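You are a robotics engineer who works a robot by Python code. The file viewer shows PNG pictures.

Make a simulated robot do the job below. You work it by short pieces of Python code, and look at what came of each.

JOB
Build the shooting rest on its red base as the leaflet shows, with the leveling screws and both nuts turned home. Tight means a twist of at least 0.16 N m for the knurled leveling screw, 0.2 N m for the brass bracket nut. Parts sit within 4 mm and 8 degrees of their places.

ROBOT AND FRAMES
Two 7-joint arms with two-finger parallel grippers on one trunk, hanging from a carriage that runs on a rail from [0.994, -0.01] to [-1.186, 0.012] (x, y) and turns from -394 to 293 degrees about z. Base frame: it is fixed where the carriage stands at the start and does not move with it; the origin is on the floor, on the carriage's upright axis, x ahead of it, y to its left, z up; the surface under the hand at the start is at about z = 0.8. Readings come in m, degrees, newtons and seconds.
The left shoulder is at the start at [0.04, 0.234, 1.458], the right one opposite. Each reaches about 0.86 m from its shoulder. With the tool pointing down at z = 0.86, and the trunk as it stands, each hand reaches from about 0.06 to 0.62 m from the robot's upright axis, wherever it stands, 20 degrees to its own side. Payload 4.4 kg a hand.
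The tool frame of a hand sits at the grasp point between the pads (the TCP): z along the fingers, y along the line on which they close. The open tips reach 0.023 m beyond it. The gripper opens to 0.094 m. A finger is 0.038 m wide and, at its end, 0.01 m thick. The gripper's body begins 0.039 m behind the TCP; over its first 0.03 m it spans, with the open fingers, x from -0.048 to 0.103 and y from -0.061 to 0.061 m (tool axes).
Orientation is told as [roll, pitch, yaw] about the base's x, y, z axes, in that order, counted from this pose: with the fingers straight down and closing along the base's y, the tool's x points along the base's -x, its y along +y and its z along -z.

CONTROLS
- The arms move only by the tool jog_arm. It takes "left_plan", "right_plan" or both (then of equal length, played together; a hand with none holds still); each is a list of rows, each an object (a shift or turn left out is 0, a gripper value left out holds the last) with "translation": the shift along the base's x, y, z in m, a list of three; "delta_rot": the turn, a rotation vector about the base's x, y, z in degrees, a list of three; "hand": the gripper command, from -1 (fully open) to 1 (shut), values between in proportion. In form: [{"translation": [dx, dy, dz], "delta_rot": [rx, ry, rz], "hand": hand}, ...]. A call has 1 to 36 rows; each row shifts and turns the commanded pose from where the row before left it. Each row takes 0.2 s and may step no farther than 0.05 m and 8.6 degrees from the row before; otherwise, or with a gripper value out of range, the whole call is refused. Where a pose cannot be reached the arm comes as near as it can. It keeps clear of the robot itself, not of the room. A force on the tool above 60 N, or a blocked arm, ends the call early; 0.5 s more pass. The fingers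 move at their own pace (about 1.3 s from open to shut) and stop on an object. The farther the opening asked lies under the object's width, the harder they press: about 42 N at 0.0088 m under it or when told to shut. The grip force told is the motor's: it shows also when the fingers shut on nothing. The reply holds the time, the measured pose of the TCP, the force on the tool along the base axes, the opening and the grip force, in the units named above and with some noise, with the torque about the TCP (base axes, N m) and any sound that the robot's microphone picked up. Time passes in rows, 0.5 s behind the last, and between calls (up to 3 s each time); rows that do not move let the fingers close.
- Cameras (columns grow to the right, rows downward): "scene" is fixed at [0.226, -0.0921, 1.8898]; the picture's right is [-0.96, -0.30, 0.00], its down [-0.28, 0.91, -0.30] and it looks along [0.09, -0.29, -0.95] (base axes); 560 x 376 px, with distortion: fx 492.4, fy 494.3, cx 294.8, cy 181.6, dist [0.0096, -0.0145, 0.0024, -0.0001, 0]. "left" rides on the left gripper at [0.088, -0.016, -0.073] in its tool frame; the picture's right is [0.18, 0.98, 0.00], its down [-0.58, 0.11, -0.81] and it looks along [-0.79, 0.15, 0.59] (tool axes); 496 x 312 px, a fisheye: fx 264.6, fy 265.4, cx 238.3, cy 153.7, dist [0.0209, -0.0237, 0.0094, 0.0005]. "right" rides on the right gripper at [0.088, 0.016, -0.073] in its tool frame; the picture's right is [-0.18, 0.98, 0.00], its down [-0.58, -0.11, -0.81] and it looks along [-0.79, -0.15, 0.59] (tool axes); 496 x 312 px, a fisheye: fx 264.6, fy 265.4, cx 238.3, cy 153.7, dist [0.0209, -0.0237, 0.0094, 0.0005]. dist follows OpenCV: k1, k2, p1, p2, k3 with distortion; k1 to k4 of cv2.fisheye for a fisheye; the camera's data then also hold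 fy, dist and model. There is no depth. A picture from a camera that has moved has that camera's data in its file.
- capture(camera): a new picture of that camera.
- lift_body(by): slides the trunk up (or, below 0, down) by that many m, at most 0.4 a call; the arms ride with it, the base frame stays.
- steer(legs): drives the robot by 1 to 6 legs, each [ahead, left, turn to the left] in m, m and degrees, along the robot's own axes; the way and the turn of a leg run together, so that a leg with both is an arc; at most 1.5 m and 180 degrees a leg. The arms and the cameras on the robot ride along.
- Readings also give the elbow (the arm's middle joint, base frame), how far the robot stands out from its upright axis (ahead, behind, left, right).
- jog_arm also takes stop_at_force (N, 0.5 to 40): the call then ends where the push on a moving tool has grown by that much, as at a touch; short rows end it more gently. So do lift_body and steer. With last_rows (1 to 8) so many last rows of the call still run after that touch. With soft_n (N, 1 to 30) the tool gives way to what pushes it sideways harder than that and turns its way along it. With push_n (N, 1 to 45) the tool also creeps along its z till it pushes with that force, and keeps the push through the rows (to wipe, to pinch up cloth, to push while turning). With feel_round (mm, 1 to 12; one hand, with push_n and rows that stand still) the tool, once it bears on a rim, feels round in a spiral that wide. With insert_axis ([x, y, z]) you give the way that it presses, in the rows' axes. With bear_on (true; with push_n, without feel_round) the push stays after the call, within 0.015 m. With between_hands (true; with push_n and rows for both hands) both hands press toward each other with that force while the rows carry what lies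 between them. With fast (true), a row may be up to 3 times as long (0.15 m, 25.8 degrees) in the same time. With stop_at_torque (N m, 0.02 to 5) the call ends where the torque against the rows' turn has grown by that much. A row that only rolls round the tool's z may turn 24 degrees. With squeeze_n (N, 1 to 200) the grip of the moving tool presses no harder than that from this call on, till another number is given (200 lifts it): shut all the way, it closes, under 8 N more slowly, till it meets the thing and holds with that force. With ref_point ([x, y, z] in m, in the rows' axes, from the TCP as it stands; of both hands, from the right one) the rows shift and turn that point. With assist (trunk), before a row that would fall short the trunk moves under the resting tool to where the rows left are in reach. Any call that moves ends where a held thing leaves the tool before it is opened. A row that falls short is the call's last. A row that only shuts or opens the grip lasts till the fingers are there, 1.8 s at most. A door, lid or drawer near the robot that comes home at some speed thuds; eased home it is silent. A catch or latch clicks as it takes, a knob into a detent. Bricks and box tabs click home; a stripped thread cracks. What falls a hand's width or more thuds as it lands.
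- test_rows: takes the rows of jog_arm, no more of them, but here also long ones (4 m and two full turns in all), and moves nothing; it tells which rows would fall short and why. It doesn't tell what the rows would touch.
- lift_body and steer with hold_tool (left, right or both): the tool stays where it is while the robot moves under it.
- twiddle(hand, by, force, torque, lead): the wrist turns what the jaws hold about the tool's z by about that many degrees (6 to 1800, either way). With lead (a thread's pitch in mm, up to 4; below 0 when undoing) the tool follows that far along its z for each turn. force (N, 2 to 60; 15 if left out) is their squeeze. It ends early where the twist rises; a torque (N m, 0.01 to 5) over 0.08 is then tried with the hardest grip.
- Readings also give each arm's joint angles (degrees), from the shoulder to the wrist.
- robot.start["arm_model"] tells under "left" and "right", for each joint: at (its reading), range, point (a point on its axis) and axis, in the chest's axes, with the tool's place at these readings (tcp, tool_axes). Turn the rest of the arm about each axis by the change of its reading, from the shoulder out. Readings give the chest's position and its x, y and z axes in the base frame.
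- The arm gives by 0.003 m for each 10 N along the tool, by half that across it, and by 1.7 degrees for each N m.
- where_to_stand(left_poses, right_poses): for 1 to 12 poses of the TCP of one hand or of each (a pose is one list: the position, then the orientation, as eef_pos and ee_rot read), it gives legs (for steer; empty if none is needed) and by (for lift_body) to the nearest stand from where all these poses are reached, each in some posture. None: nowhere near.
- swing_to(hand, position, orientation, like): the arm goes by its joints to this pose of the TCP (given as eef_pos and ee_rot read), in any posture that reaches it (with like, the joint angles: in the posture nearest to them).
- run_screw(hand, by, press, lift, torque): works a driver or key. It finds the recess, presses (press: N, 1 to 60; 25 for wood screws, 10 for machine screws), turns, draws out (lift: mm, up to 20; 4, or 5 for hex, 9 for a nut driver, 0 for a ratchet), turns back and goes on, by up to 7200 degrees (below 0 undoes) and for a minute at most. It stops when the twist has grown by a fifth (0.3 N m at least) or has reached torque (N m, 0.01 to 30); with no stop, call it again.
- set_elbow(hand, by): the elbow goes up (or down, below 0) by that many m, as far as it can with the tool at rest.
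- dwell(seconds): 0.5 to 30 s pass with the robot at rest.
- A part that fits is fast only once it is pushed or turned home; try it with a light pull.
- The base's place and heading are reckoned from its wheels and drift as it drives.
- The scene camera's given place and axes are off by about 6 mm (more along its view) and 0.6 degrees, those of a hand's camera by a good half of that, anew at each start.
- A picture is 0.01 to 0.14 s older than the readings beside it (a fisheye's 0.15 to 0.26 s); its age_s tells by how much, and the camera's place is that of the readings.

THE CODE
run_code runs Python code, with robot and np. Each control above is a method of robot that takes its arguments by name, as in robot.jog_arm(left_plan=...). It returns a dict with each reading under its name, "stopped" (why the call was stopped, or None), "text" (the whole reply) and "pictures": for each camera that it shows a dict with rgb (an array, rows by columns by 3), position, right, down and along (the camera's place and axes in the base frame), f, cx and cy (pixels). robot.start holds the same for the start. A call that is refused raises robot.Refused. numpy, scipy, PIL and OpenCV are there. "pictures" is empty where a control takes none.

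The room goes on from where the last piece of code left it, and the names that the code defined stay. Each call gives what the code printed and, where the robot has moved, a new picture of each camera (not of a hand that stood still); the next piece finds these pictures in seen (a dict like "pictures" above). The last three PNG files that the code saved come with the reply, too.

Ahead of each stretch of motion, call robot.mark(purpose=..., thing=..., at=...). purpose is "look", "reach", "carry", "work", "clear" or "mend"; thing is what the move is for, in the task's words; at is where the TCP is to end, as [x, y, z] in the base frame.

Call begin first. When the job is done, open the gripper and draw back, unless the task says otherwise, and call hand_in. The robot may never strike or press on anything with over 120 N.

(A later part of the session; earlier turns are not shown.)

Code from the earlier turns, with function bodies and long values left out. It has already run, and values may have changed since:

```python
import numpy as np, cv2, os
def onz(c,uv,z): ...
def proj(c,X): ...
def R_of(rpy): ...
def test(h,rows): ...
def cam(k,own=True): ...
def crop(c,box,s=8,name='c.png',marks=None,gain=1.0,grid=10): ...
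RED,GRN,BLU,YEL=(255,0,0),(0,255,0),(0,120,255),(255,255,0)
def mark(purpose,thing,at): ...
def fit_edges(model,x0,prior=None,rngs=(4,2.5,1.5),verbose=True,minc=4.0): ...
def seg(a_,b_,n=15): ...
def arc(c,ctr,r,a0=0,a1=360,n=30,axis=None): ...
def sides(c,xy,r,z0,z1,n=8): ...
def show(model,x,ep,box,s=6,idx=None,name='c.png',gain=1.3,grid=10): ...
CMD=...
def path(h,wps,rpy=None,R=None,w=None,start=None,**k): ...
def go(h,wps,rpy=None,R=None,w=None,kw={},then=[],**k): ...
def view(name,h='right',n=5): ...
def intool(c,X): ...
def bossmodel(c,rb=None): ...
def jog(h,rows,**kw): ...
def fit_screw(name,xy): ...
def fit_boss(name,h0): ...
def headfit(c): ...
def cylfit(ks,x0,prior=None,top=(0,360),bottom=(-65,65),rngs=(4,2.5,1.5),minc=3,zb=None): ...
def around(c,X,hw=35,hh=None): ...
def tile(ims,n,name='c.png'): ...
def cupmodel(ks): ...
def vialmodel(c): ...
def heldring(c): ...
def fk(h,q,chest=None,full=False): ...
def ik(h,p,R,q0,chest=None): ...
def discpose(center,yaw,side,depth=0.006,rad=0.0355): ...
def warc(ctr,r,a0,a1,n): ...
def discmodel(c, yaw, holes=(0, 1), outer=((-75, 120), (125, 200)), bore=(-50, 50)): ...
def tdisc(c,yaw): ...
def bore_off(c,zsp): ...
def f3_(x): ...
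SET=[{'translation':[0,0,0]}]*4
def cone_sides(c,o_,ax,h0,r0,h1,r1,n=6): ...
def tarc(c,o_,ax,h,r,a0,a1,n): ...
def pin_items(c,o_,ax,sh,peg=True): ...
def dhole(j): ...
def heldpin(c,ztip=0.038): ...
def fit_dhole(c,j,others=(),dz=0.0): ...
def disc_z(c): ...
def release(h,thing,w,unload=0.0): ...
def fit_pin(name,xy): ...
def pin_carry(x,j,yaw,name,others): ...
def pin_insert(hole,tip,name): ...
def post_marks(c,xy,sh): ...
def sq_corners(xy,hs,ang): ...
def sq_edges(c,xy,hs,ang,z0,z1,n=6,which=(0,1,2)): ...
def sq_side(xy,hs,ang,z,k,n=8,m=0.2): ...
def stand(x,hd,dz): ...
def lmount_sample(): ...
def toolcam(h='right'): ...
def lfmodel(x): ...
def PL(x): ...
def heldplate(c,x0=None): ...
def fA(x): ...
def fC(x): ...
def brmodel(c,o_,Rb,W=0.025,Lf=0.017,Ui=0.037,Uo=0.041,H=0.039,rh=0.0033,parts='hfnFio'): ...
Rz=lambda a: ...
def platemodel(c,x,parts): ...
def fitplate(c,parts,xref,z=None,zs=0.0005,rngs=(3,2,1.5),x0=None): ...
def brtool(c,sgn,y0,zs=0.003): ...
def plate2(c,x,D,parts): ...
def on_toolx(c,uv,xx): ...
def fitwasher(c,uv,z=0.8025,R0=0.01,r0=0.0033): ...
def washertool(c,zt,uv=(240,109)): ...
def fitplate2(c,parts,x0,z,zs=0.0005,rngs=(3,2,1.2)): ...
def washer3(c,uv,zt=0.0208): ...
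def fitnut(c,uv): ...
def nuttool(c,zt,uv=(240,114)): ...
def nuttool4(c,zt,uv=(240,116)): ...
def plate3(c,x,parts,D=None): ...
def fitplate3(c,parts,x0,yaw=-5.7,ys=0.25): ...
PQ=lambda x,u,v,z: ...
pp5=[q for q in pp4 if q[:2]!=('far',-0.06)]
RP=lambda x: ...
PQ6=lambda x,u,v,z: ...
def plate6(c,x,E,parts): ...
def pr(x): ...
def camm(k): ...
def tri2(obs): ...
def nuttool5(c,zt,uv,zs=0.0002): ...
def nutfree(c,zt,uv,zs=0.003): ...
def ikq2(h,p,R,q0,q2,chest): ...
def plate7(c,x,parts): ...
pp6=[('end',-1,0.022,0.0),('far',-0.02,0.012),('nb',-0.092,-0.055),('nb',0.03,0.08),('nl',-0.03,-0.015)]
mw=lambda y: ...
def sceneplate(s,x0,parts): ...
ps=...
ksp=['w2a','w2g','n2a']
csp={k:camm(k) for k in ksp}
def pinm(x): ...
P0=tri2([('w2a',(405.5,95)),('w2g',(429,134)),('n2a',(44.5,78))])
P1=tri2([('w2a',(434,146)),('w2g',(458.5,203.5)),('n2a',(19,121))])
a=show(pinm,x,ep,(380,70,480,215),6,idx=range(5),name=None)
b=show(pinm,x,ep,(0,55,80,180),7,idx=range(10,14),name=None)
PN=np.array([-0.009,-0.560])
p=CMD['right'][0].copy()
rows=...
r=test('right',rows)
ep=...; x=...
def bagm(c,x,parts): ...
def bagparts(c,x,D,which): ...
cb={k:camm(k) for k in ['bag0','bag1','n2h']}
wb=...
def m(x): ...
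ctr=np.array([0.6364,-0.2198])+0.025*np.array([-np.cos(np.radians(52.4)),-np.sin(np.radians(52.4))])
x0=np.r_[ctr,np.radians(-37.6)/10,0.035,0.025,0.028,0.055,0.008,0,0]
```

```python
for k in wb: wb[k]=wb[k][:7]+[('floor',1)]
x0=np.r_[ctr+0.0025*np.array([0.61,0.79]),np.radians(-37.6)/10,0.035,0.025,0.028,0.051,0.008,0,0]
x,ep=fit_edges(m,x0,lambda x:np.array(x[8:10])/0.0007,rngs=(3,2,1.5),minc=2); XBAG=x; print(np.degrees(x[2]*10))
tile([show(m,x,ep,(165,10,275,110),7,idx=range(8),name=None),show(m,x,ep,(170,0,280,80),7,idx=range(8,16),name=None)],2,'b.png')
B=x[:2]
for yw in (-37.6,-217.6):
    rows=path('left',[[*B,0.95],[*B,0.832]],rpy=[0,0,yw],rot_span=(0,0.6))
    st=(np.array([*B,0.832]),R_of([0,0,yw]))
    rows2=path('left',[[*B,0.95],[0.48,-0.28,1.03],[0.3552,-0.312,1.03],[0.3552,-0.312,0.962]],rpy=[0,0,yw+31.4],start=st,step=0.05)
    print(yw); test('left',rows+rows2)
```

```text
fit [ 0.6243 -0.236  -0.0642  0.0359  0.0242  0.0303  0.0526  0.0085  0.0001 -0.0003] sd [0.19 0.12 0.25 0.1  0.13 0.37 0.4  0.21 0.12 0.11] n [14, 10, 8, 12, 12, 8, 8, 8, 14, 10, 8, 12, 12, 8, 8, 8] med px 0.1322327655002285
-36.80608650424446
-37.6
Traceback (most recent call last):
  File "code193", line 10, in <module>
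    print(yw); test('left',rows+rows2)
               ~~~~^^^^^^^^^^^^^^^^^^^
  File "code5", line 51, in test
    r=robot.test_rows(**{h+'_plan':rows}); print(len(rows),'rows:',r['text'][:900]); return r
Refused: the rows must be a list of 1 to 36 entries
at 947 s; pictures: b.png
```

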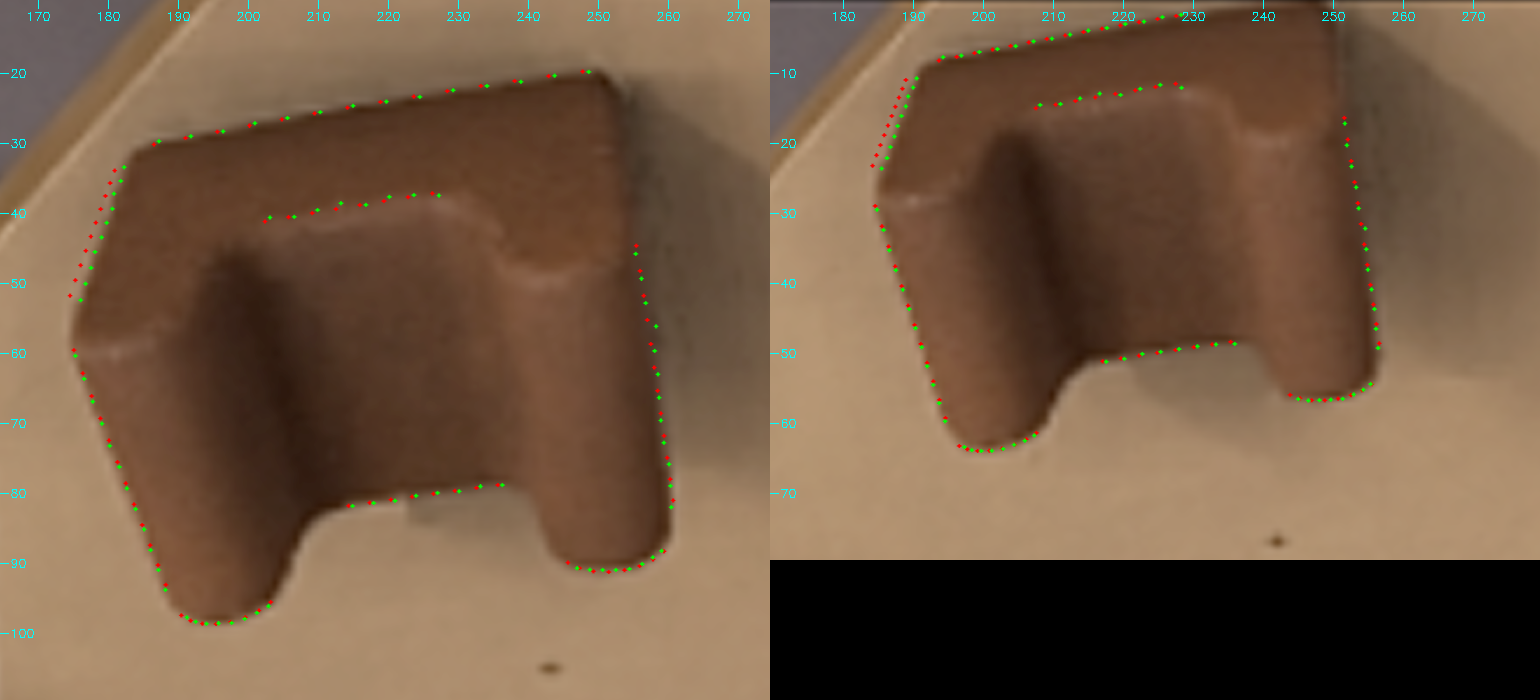

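```python
B=XBAG[:2]
for yw in (-216.8,):
    rows=path('left',[[*B,0.95],[*B,0.832]],rpy=[0,0,yw],rot_span=(0,0.6),astep=15,step=0.06)
    st=(np.array([*B,0.832]),R_of([0,0,yw]))
    rows2=path('left',[[*B,0.95],[0.48,-0.28,1.03],[0.3552,-0.312,1.03],[0.3552,-0.312,0.962]],rpy=[0,0,yw+30.6],start=st,step=0.06,astep=15)
    print(yw); test('left',rows+rows2)
# gap between the uprights, from pictures along the tongue's direction
def gapfit(k,x0,yaw,pp,faces):
    c=cam(k); x,_,_=fitplate3(c,pp,x0,yaw=yaw,ys=0.3); img=c['rgb']
    def m(y):
        out=[]
        for i,sg in enumerate((-1,1)):
            u=y[i]; H=y[2]
            out.append((img,c,*seg(PQ(x,u,0.018,0.0003),PQ(x,u,-0.018,0.0003),12)) if ('b',sg) in faces else None)
            out.append((img,c,*seg(PQ(x,u,0.0252,0.010),PQ(x,u,0.0252,0.038),12)))
            out.append((img,c,*seg(PQ(x,u,0.02,H),PQ(x,u,-0.02,H),12)))
        return [o for o in out if o is not None]
    y,ep=fit_edges(m,[-0.0362,0.0362,0.0435],lambda y:[(y[2]-0.0435)/0.0004],rngs=(2.5,1.5,1.0),minc=2); print(k,'inner faces',y[:2],'gap',y[1]-y[0]); return show(m,y,ep,(290,0,496,170),4,name=None,gain=1.5)
a=gapfit('n1h',[0.3568,-0.3113,0.9305,-0.0100,0],-5.9,pp5,[('b',1)])
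c=cam('n2h'); b=gapfit('n2h',np.r_[np.array([0.3556,-0.313,0.9305])+c['tp']-c['meas'][0],np.radians(170.1)/10,0],170.1,pp6,[('b',1)])
tile([a,b],2,'b.png')
```

```text
-216.8
22 rows: every row is in reach
fit [ 0.3566 -0.3116  0.9316 -0.0101 -0.0009] sd [0.27 0.15 0.33 0.54 1.13] n [8, 10, 12, 12, 12] med px 0.09712685280287595
  yaw -5.78 pitch -0.53
fit [-0.0358  0.0369  0.0436] sd [0.04 0.08 0.09] n [12, 12, 12, 12, 12] med px 0.12444573114208338
n1h inner faces [-0.0358  0.0369] gap 0.07269812550836083
fit [ 0.3559 -0.3144  0.9315  0.2969 -0.0002] sd [0.23 0.12 0.22 0.42 0.93] n [8, 10, 12, 12, 10] med px 0.10365840092843644
  yaw 170.11 pitch -0.11
fit [-0.0363  0.0359  0.0449] sd [0.04 0.08 0.09] n [12, 12, 8, 12, 12] med px 0.10838379880975814
n2h inner faces [-0.0363  0.0359] gap 0.07218587259578584
at 947 s; pictures: scene, b.png
```

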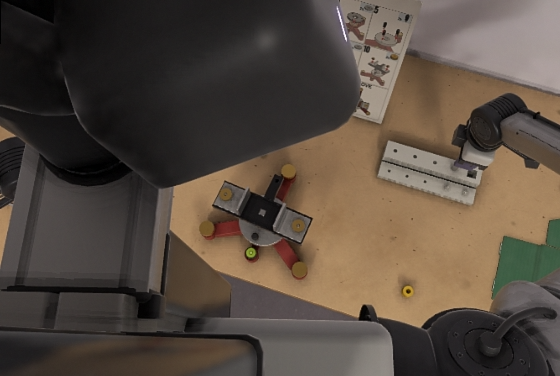

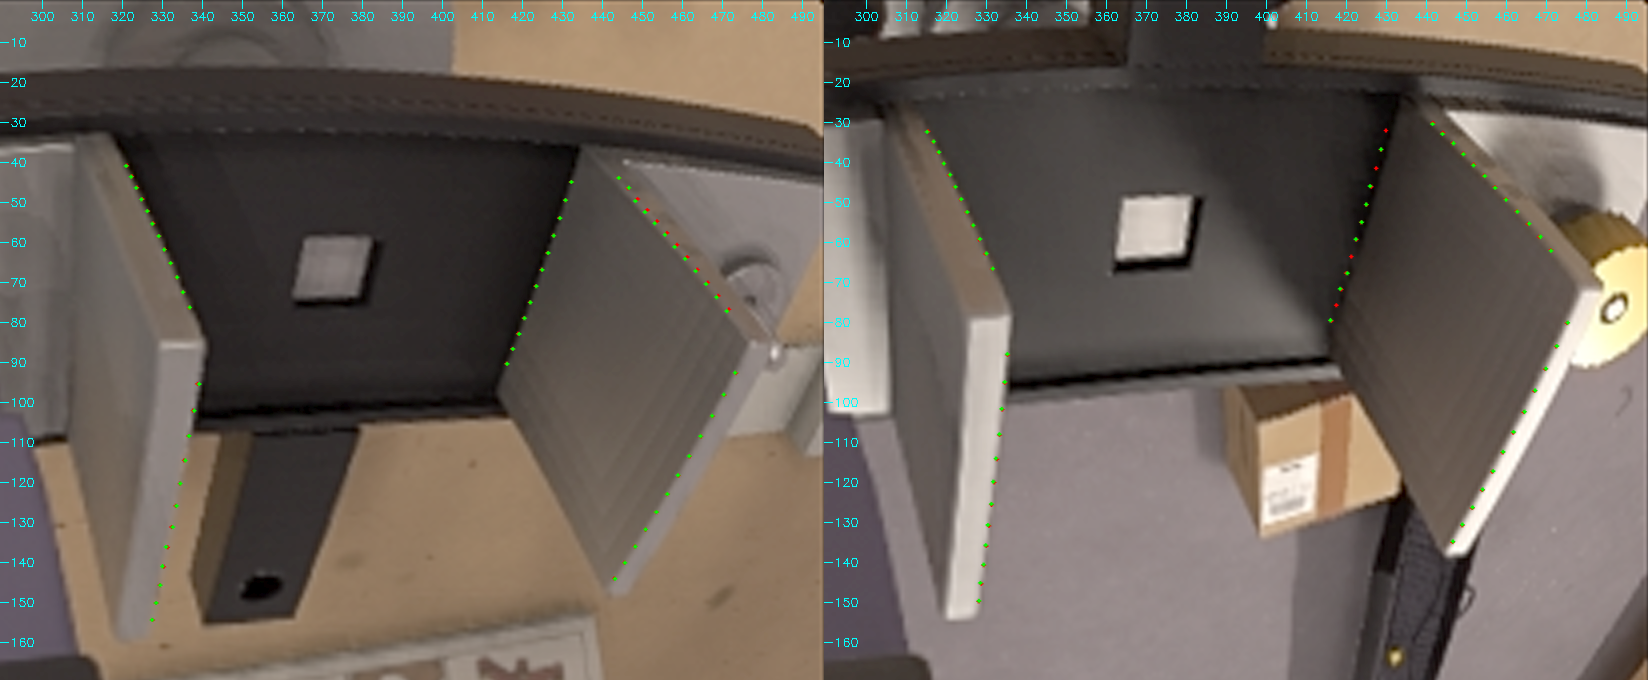

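```python
mark('reach','brown bag',[*B,0.832])
go('left',[[*B,0.94],[*B,0.885]],rpy=[0,0,-216.8],rot_span=(0,0.8),w=0.072,blend=0.05,then=SET)
c=view('bag2','left')
xx=[XBAG[0],XBAG[1],0.8003,XBAG[2]]; D=XBAG[3:8]
wh=[('botu',1,-0.02,0.02),('vert',1,1),('vert',1,-1),('hump',-1,-1),('harc',-1,1,30,150),('harc',-1,-1,30,150),('harc',1,1,30,150),('harc',1,-1,30,150)]
crop(c,(120,0,380,190),6,'b.png',[(proj(camm('bag2'),it[2]),RED) for it in bagparts(camm('bag2'),xx,D,wh)],gain=1.4)
```

```text
t 950.9 stop: None | left pos [0.6259, -0.2358, 0.8864] rot [0.0, 0.0, 143.3] F [0.5, -0.3, -0.2] M [-0.04, -0.01, 0.02] w 0.0715 g 0.0 q [47.7, 49.3, -107.1, 104.0, 43.1, -54.7, -67.9]
   >> left joints allow a turn about the tool's z of: [130.0, -330.0]
   meas [ 0.6259 -0.2354  0.8856] [ -0.07  -0.03 143.34] meas-cmd mm [1.6 0.7 0.6] chest z 1.4412
at 951 s; pictures: scene, left, b.png
```

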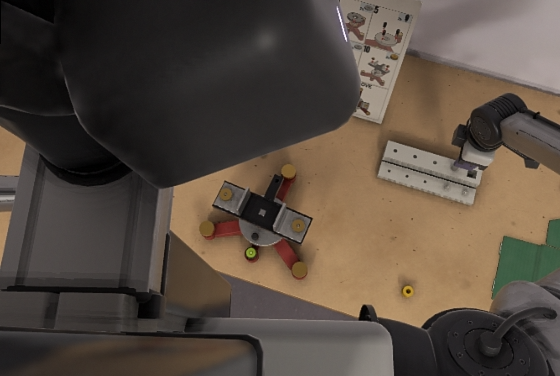

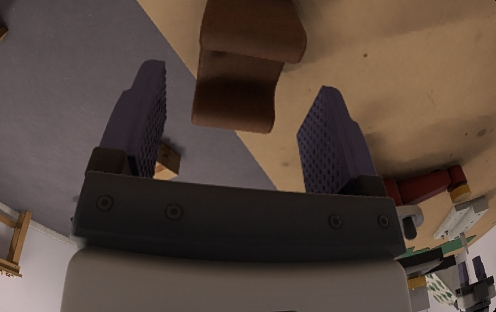

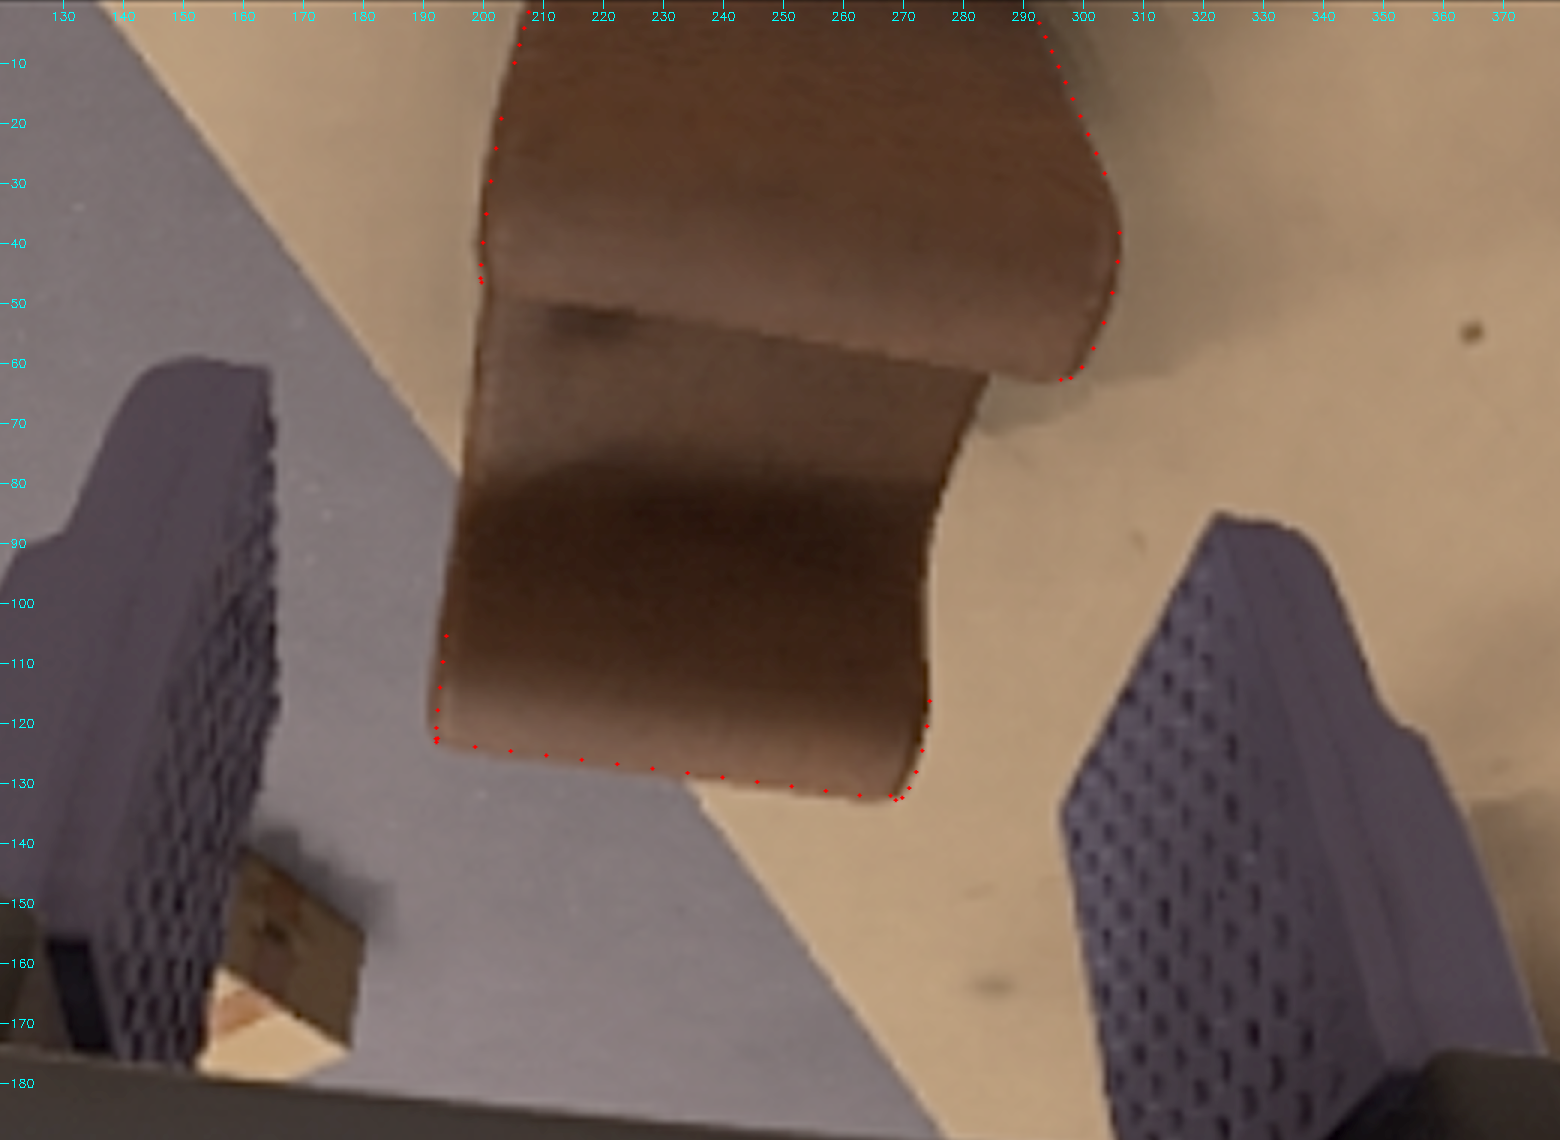

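```python
g=[B[0]-0.001,B[1]-0.0004,0.834]
go('left',[g],w=0.066,step=0.018,then=[{'hand':1.0}]+SET,kw={'squeeze_n':25})
c=view('bag3','left'); dm=c['tp']-c['meas'][0]
wh=[('botu',1,-0.02,0.02),('vert',1,1),('vert',1,-1),('hump',1,-1),('harc',1,1,20,110),('harc',1,-1,20,110)]
crop(c,(140,0,380,200),6,'b.png',[(proj(camm('bag3'),it[2]),RED) for it in bagparts(camm('bag3'),xx,D,wh+[('hump',-1,-1)])],gain=1.5)
```

```text
t 954.3 stop: None | left pos [0.6237, -0.2367, 0.8355] rot [0.0, 0.0, 143.3] F [-0.2, -0.1, 0.7] M [0.04, 0.02, 0.01] w 0.0488 g 25.5 q [43.7, 44.5, -107.2, 94.1, 42.3, -49.5, -69.1]
   >> left joints allow a turn about the tool's z of: [130.0, -330.0]
   meas [ 0.6237 -0.2371  0.8352] [ -0.05  -0.02 143.3 ] meas-cmd mm [ 0.4 -0.7  1.2] chest z 1.4412
at 954 s; pictures: scene, left, b.png
```

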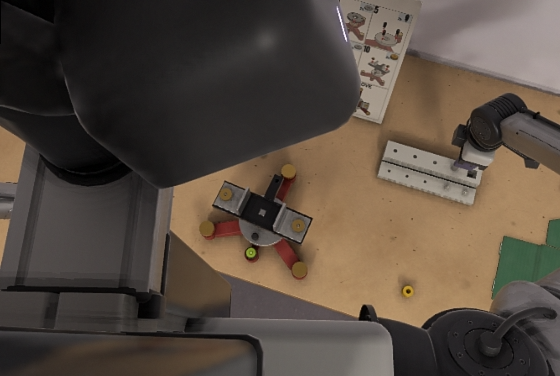

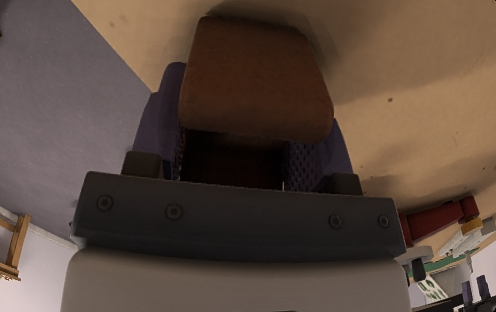

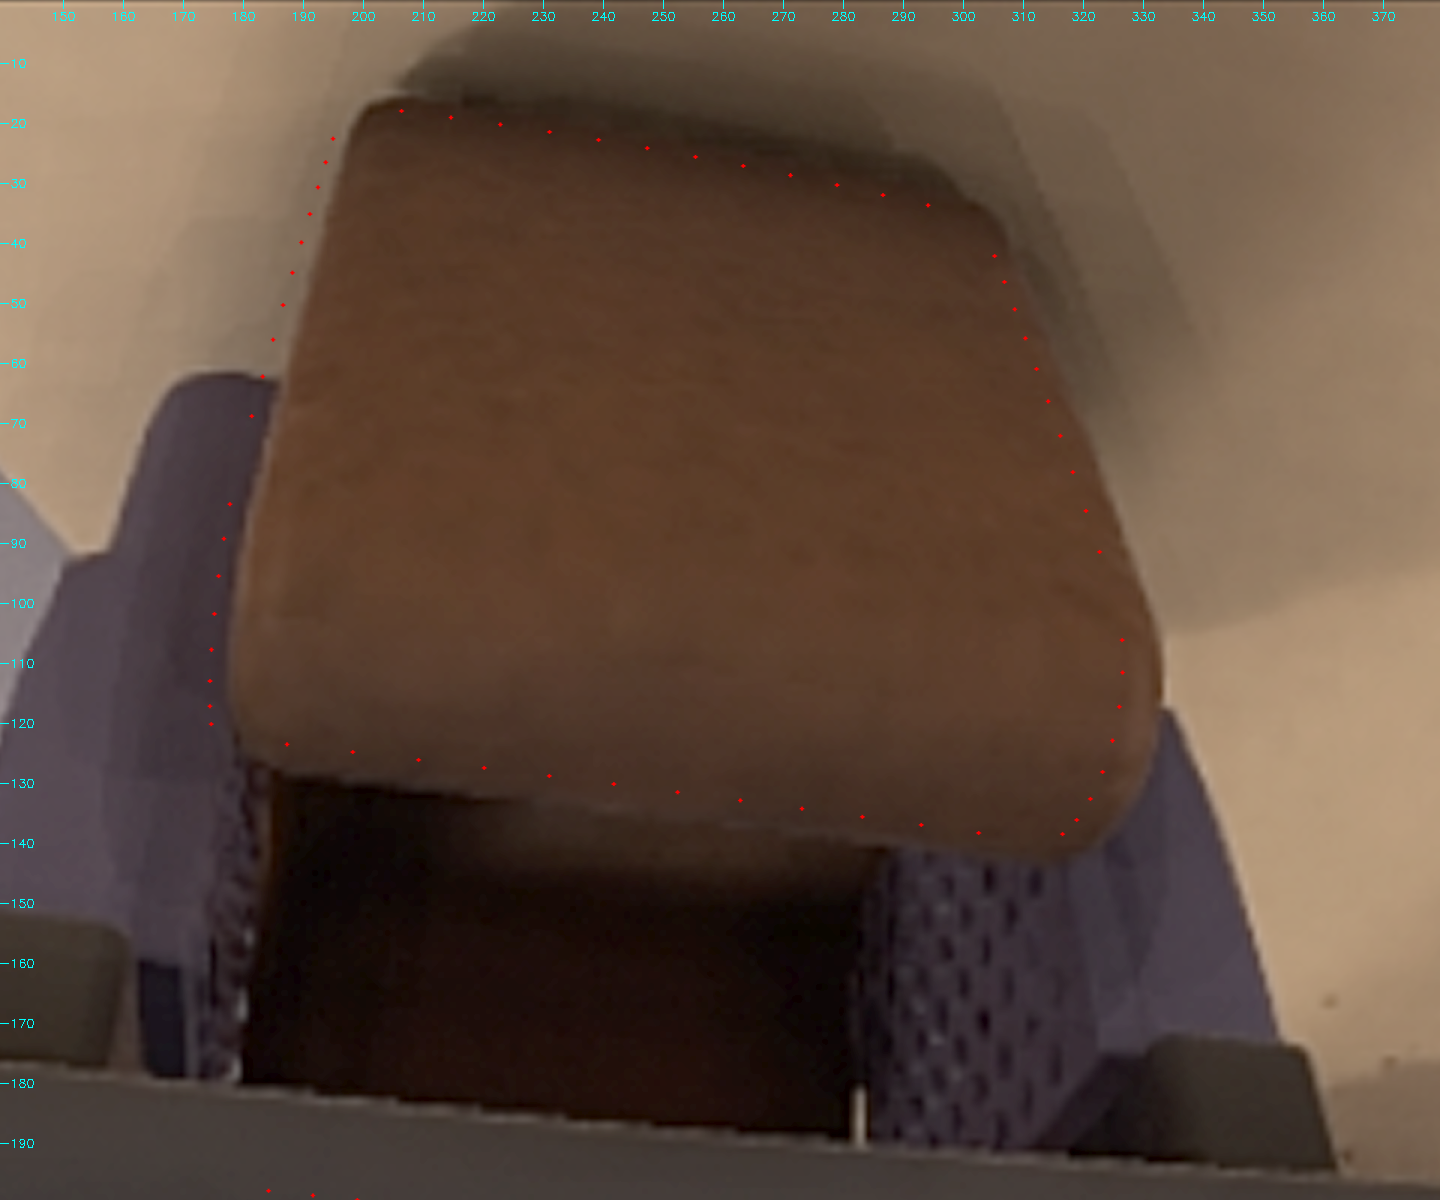

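```python
PC=np.array([0.3552,-0.3125]); p=CMD['left'][0].copy()
mark('carry','brown bag',[*PC,0.965])
rows=path('left',[[p[0],p[1],0.95],[0.50,-0.28,1.035],[*PC,1.035],[*PC,1.014]],rpy=[0,0,-186.1],blend=0.05,step=0.03,rot_span=(0.1,0.8))
jog('left',rows+SET)
c=view('bag4','left')
crop(c,(100,0,420,200),5,'b.png',gain=1.5)
```

```text
t 958.6 stop: None | left pos [0.3539, -0.3133, 1.0139] rot [-0.1, -0.1, 173.7] F [-0.1, 0.4, -2.5] M [-0.02, 0.05, -0.03] w 0.0488 g 25.7 q [50.5, 15.6, -94.6, 108.9, 49.2, -88.7, -16.9]
   >> left joints allow a turn about the tool's z of: [190.0, -250.0]
   meas [ 0.3539 -0.3133  1.0138] [ -0.12  -0.09 173.75] meas-cmd mm [-1.3 -0.8 -0.2] chest z 1.4413
at 959 s; pictures: scene, left, b.png
```

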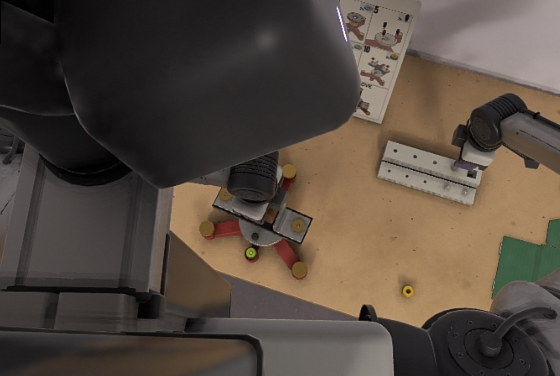

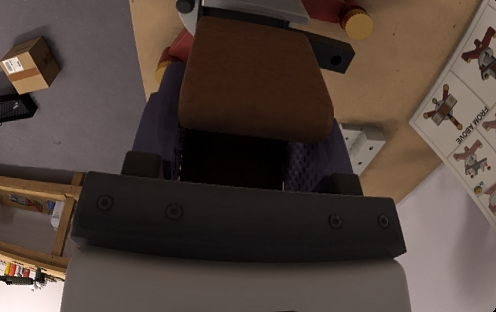

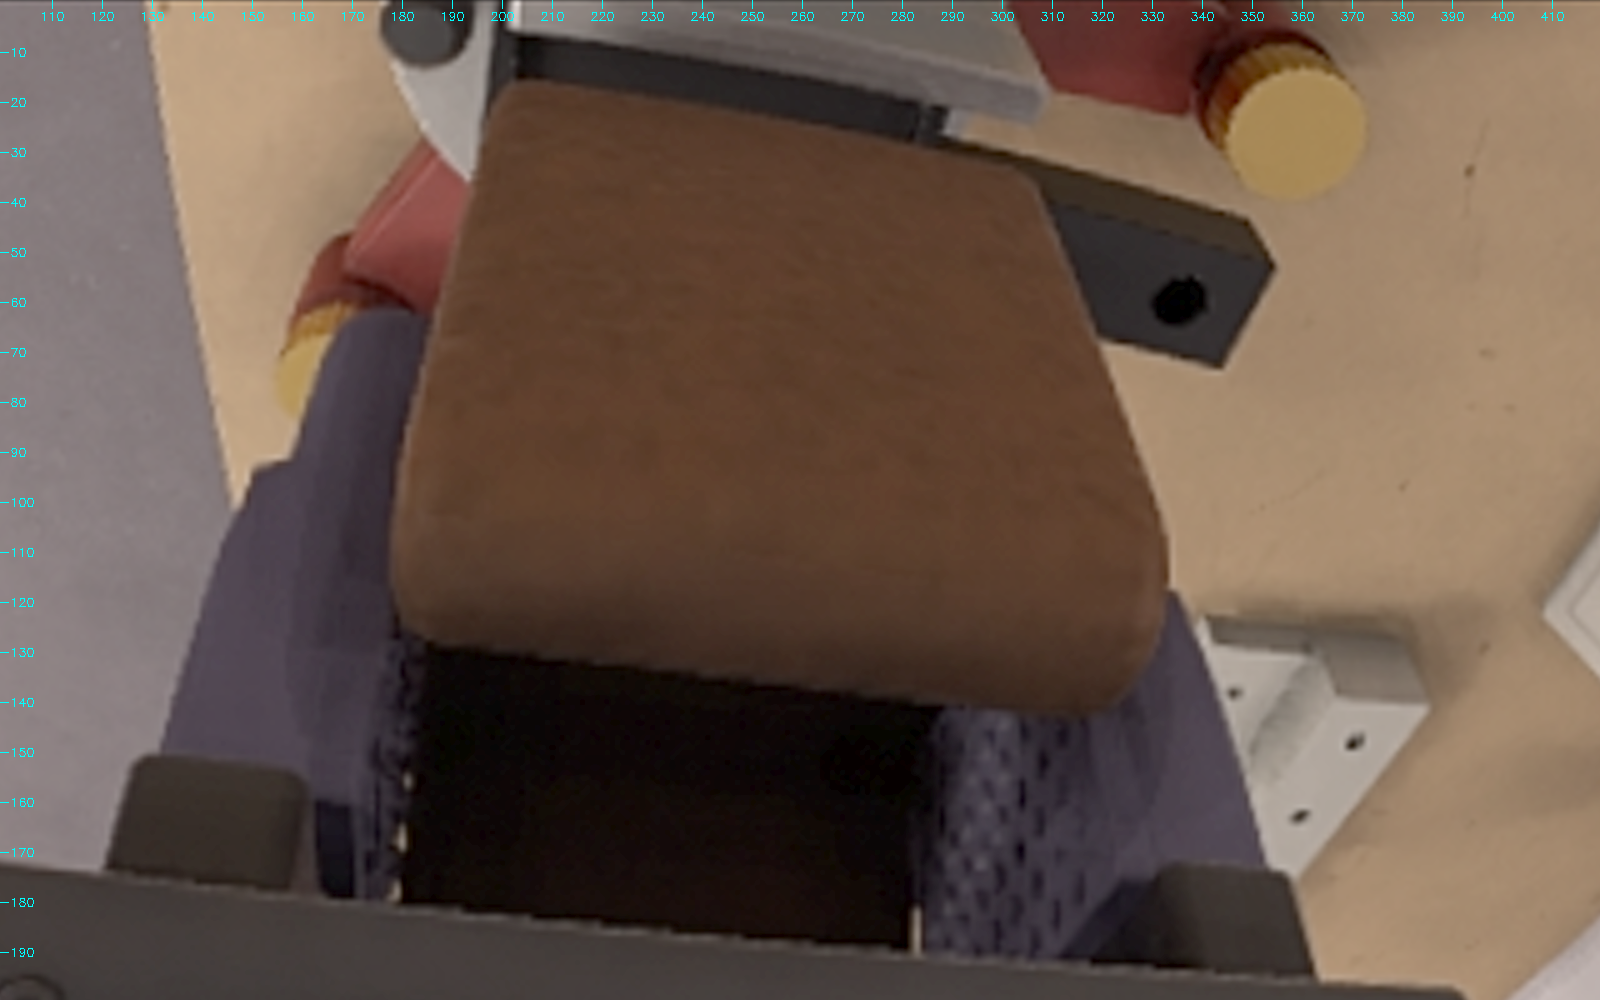

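```python
def bagoff(k,Hup=0.9742,show_=True):
    c=camm(k); img=c['rgb']; tp,tR=c['tp'],c['tR']
    T=lambda x,y,z:tp+tR@np.array([x,y,z]); zu=tp[2]-Hup
    ex=tR[:,0]*[1,1,0]; ey=tR[:,1]*[1,1,0]; Hh=lambda x,y:np.r_[(tp+ex*x+ey*y)[:2],Hup]
    def m(x):
        xu,su,yu,xb,sb,yb,wb_=x
        return [(img,c,*seg(Hh(xu-0.018*su*10,yu-0.018),Hh(xu+0.022*su*10,yu+0.022),20)),
                (img,c,*seg(Hh(xu+0.001,yu+0.0252),Hh(xu+0.004,yu+0.0252),4)),
                (img,c,*seg(T(xb-0.018*sb*10,-0.018,0.0349),T(xb+0.018*sb*10,0.018,0.0349),20)),
                (img,c,*seg(T(xb,yb-wb_,0.028),T(xb,yb-wb_,0.0),10)),(img,c,*seg(T(xb,yb+wb_,0.028),T(xb,yb+wb_,0.0),10))]
    p1=intool(c,onz(c,(250,11.5),Hup)) if k=='bag4' else [0.036]
    x,ep=fit_edges(m,[p1[0],0,0,0.0365,0,0,0.024],rngs=(4,2.5,1.5),minc=2.5)
    print('upright x %.2f y %.2f yaw %.2f | bag x %.2f y %.2f yaw %.2f'%(x[0]*1e3,x[2]*1e3,np.degrees(x[1]*10),x[3]*1e3,x[5]*1e3,np.degrees(x[4]*10)))
    if show_: show(m,x,ep,(170,0,350,110),9,name='b.png',gain=1.5)
    return x
xo=bagoff('bag4')
c=camm('bag4'); print('tongue hole',onz(c,(335.5,59.7),0.933),onz(c,(335.5,59.7),0.9355))
```

```text
fit [ 0.0395 -0.0002 -0.0011  0.037   0.0003  0.      0.0242] sd [0.04 0.36 0.09 0.04 0.36 0.05 0.05] n [20, 4, 20, 10, 10] med px 0.10308667416610269
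upright x 39.53 y -1.06 yaw -0.11 | bag x 36.99 y 0.02 yaw 0.17
tongue hole [ 0.3485 -0.3821  0.933 ] [ 0.35   -0.3809  0.9355]
at 959 s; pictures: b.png
```

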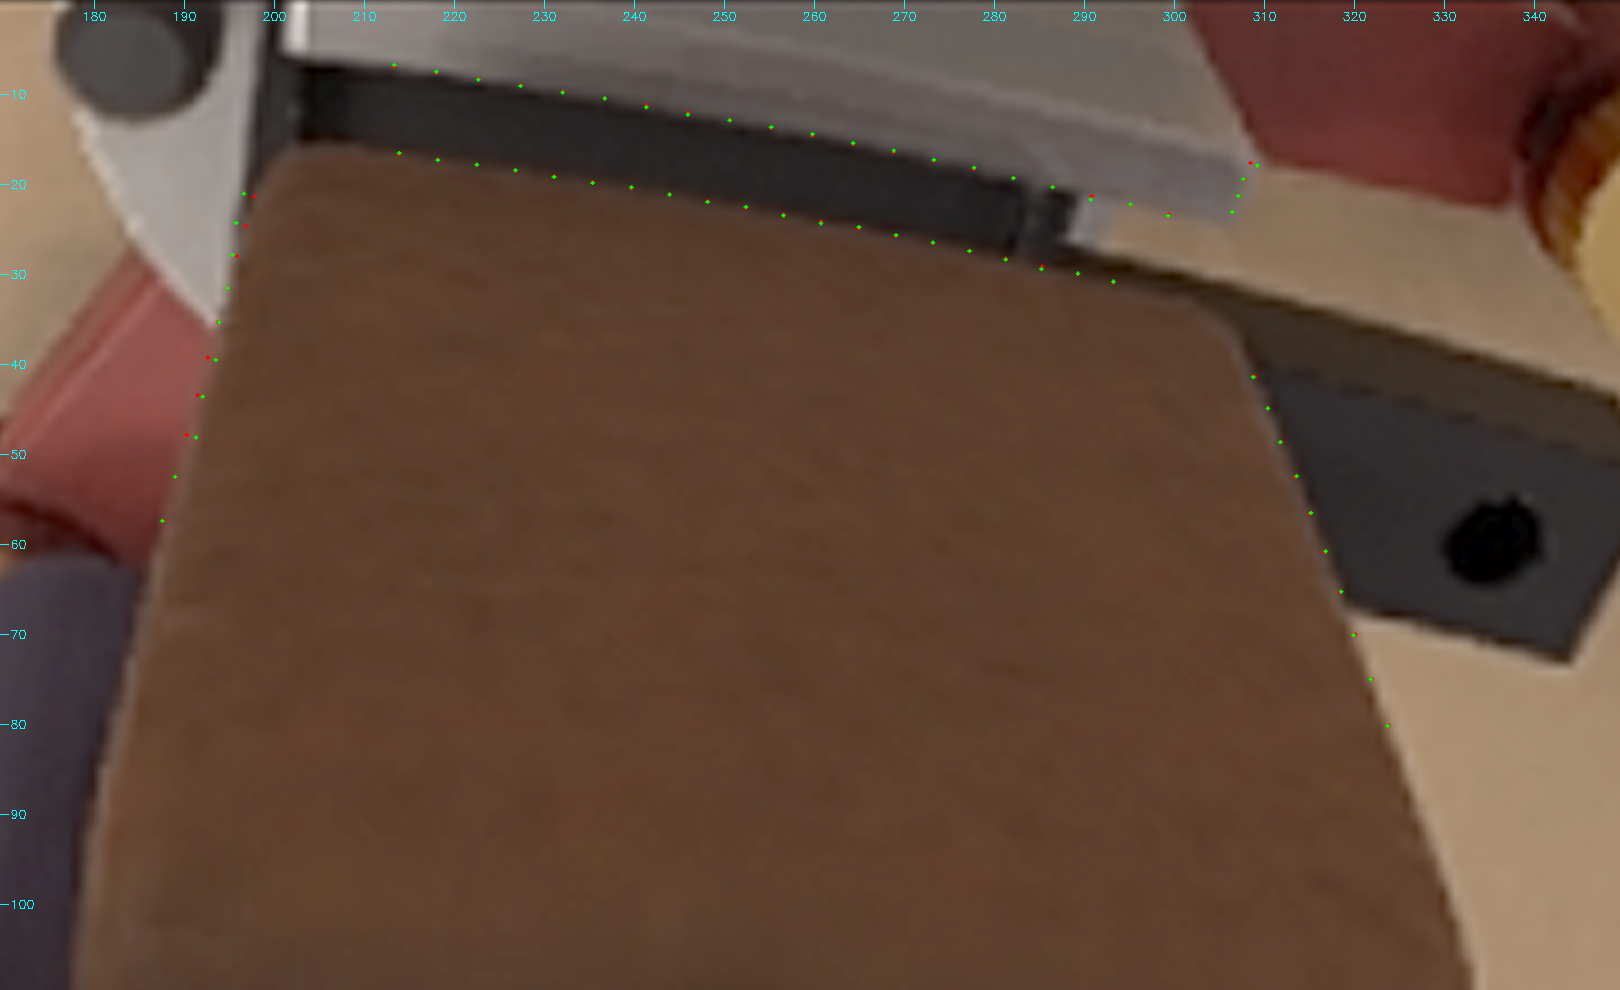

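```python
jog('left',[{'translation':[0.0017,0.0011,-0.0015]},{'translation':[0,0,-0.0015]}]+SET)
view('bag5','left')
def bagoff2(k,x0,Hup=0.9742):
    c=camm(k); img=c['rgb']; tp,tR=c['tp'],c['tR']
    T=lambda x,y,z:tp+tR@np.array([x,y,z]); ex=tR[:,0]*[1,1,0]; ey=tR[:,1]*[1,1,0]; Hh=lambda x,y:np.r_[(tp+ex*x+ey*y)[:2],Hup]
    def m(x):
        xu,su,yu,xb,sb=x
        return [(img,c,*seg(Hh(xu-0.018*su*10,yu-0.018),Hh(xu+0.014*su*10,yu+0.014),20),-1),(img,c,*seg(Hh(xu+0.001,yu+0.0252),Hh(xu+0.004,yu+0.0252),4)),
                (img,c,*seg(T(xb-0.018*sb*10,-0.018,0.0349),T(xb+0.018*sb*10,0.018,0.0349),20))]
    def m_(x): o=m(x); return [o[0][:4],o[1],o[2]]
    x,ep=fit_edges(m_,x0,rngs=(2,1.5,1.0),minc=2.5)
    print('upright x %.2f y %.2f yaw %.2f | bag x %.2f yaw %.2f'%(x[0]*1e3,x[2]*1e3,np.degrees(x[1]*10),x[3]*1e3,np.degrees(x[4]*10)))
    show(m_,x,ep,(170,0,350,70),9,name='b.png',gain=1.5); return x
xo2=bagoff2('bag5',[0.038,0,0,0.037,0])
```

```text
t 959.9 stop: None | left pos [0.3558, -0.3108, 1.0121] rot [-0.1, -0.1, 173.7] F [0.2, 1.0, -1.9] M [0.01, 0.01, 0.01] w 0.0488 g 25.4 q [50.3, 15.9, -94.8, 108.8, 48.9, -88.3, -17.1]
   >> left joints allow a turn about the tool's z of: [190.0, -250.0]
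   meas [ 0.3558 -0.3115  1.0119] [ -0.13  -0.1  173.77] meas-cmd mm [-1.1 -0.1  0.9] chest z 1.4413
fit [0.0378 0.0048 0.0003 0.037  0.0002] sd [0.07 0.6  0.13 0.04 0.35] n [20, 4, 20] med px 0.13350146226310444
upright x 37.77 y 0.30 yaw 2.72 | bag x 37.00 yaw 0.10
at 960 s; pictures: scene, left, b.png
```

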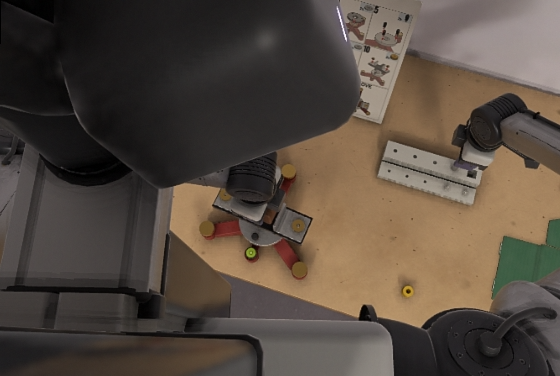

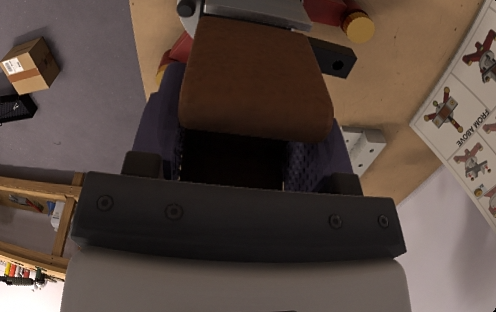

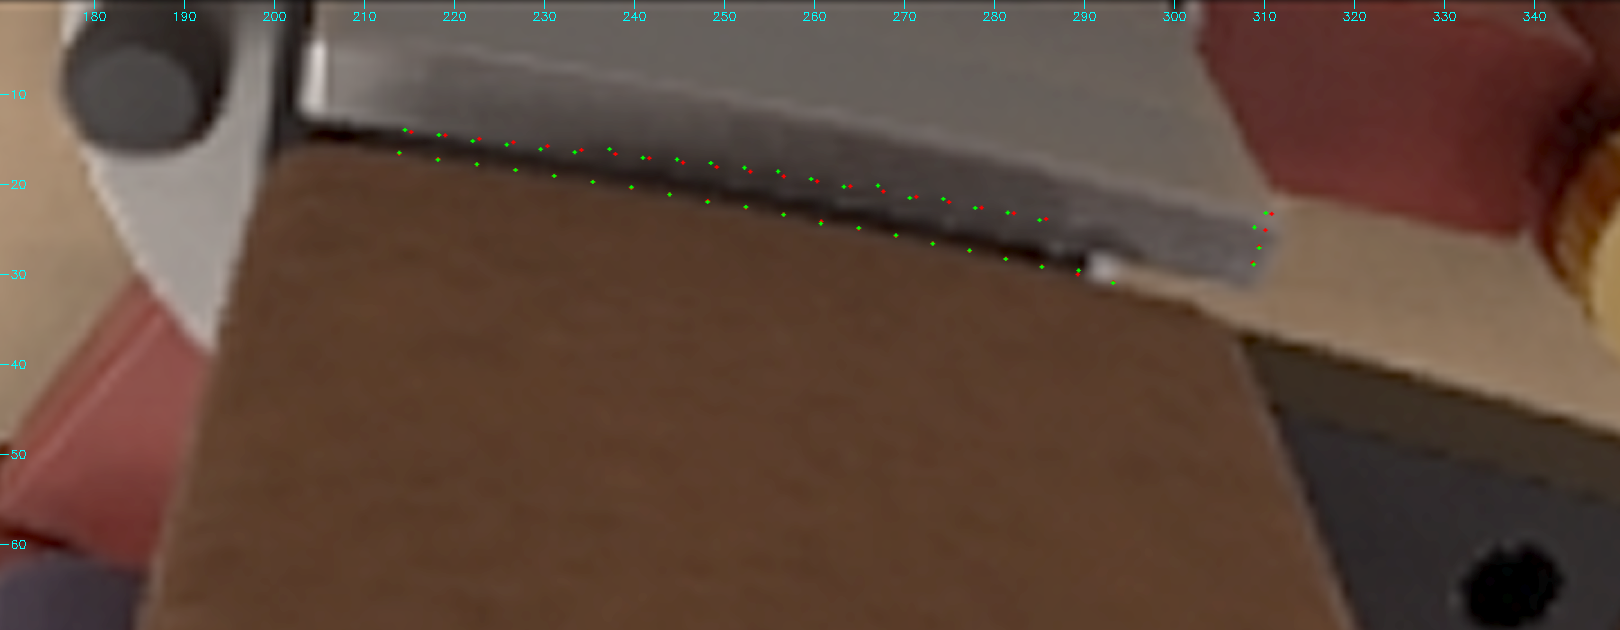

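```python
rows=[{'translation':[-0.0005,0,-0.001]}]+[{'translation':[0,0,-0.002]}]*3+[{'translation':[0,0,-0.004]}]*11
r=jog('left',rows,stop_at_force=6)
c=view('bag6','left')
crop(c,(100,0,420,200),5,'b.png',gain=1.5)
```

```text
t 963.6 stop: stopped in row 15 (left hand): the force on the tool changed by as much as was asked; the commanded pose now lies on the row's line, as far along as the tool got | left pos [0.3551, -0.3121, 0.9664] rot [0.0, -0.2, 173.7] F [-3.0, 0.2, -1.5] M [0.01, 0.07, -0.03] w 0.0488 g 25.3 q [47.1, 15.2, -96.9, 102.6, 45.5, -83.2, -19.6]
   >> left joints allow a turn about the tool's z of: [180.0, -250.0]
   meas [ 0.3548 -0.3114  0.9662] [ -0.05  -0.2  173.76] meas-cmd mm [-1.6 -0.   0. ] chest z 1.4413
at 964 s; pictures: scene, left, b.png
```

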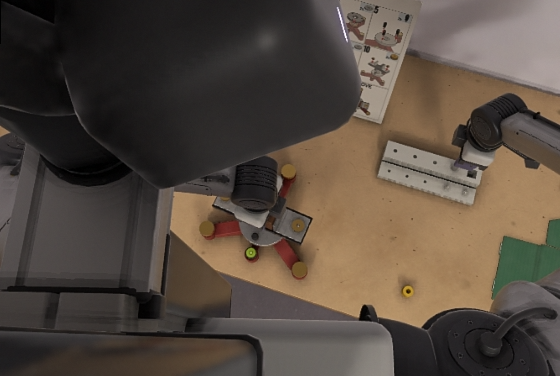

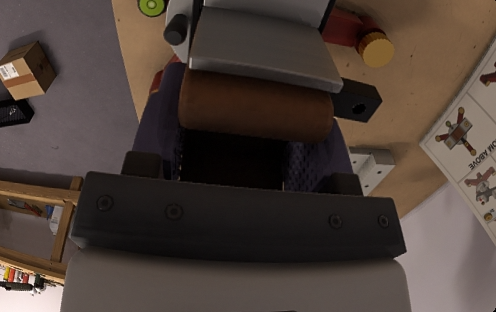

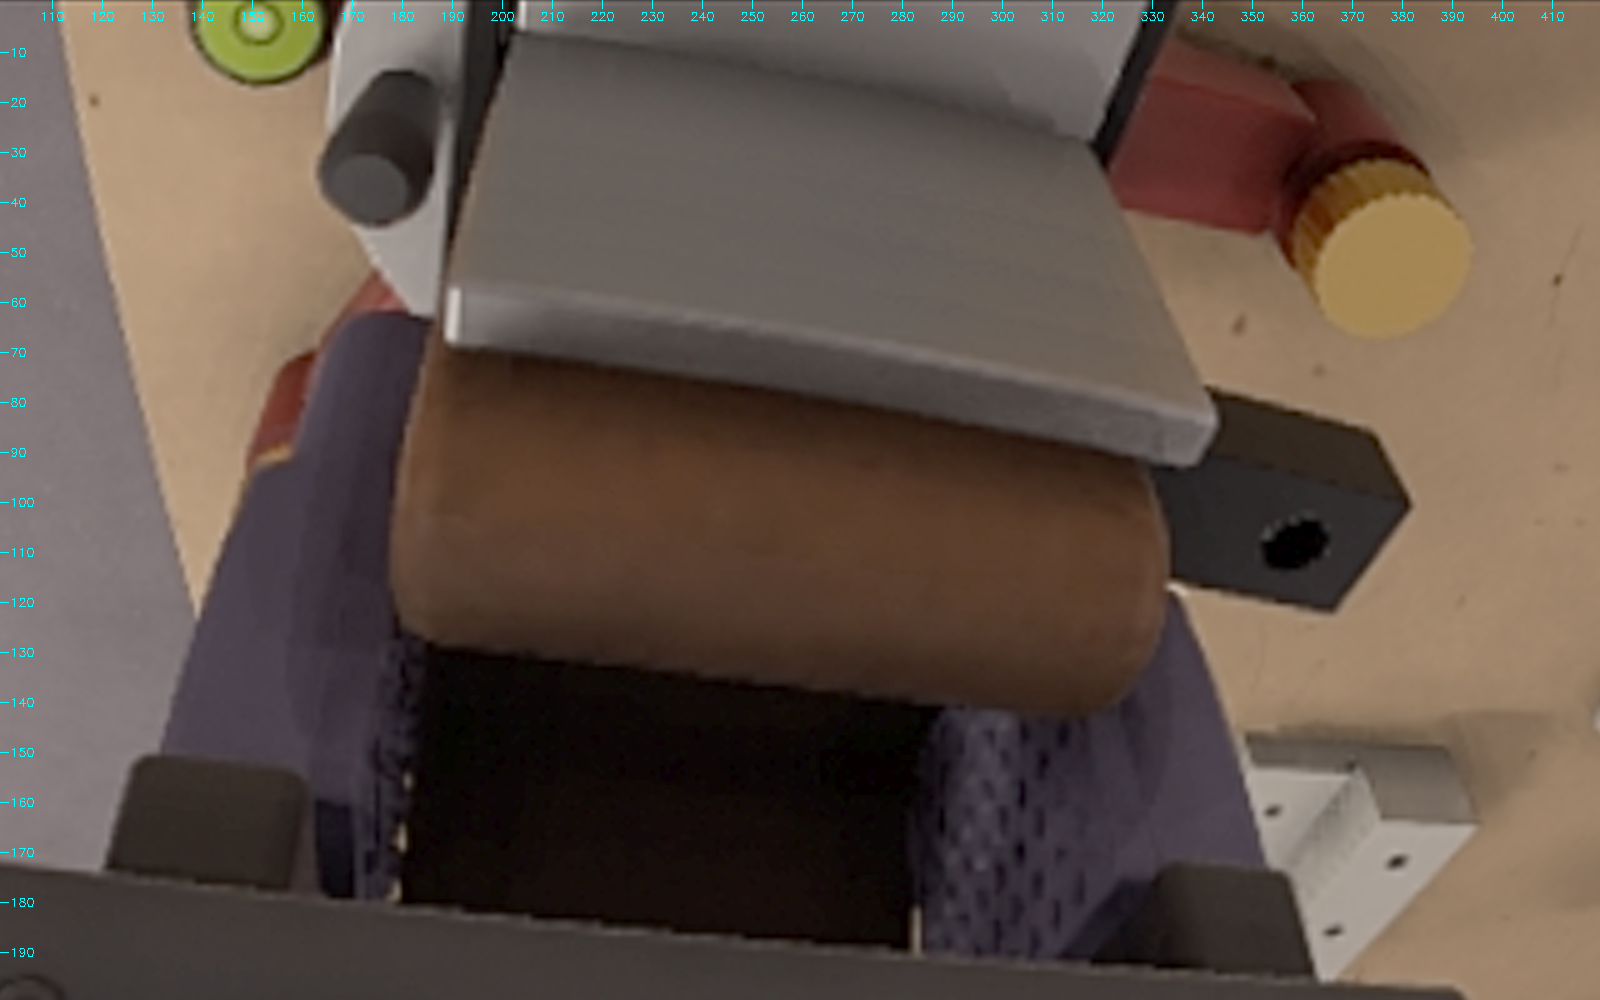

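```python
c=camm('bag6')
for nm,uv,z in [('upright top L',(188.7,68),0.9742),('upright top R',(338.5,92),0.9742),('upright outer L',(189,57.5),0.9742),('upright outer R',(343,82),0.9742),('foot/upright L',(203,7),0.9347),('foot/upright R',(317,28),0.9347),('lip outer L',(191.5,15),0.9335),('lip outer R',(331,13),0.9335),('tongue hole',(358.3,108),0.9335)]:
    q=onz(c,uv,z); print(nm,q,(intool(c,q)*1e3).round(1))
tri2([('bag4',(335.5,59.7)),('bag6',(358.3,108)),('n1h',(354.8,146.5)),('w1h',(156,147.3)),('b2h',(173,131))])
crop(c,(160,0,360,130),8,'b.png',gain=1.8)
```

```text
upright top L [ 0.3957 -0.293   0.9742] [ 38.6 -22.8  -8.1]
upright top R [ 0.3907 -0.3425  0.9742] [39.1 27.  -8.2]
upright outer L [ 0.3995 -0.2933  0.9742] [ 42.5 -22.9  -8.1]
upright outer R [ 0.3952 -0.3426  0.9742] [43.5 26.6 -8.2]
foot/upright L [ 0.3993 -0.2932  0.9347] [ 42.4 -23.   31.4]
foot/upright R [ 0.3944 -0.3427  0.9347] [42.9 26.8 31.3]
lip outer L [ 0.3949 -0.2881  0.9335] [ 37.5 -27.5  32.6]
lip outer R [ 0.4024 -0.3475  0.9335] [51.4 30.7 32.5]
tongue hole [ 0.3482 -0.3826  0.9335] [ 1.3 71.5 32.6]
[ 0.3488 -0.3816  0.9342] sd [0.4  0.58 0.61] res mm [np.float64(0.37), np.float64(0.45), np.float64(0.7), np.float64(0.33), np.float64(1.34)]
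at 964 s; pictures: b.png
```

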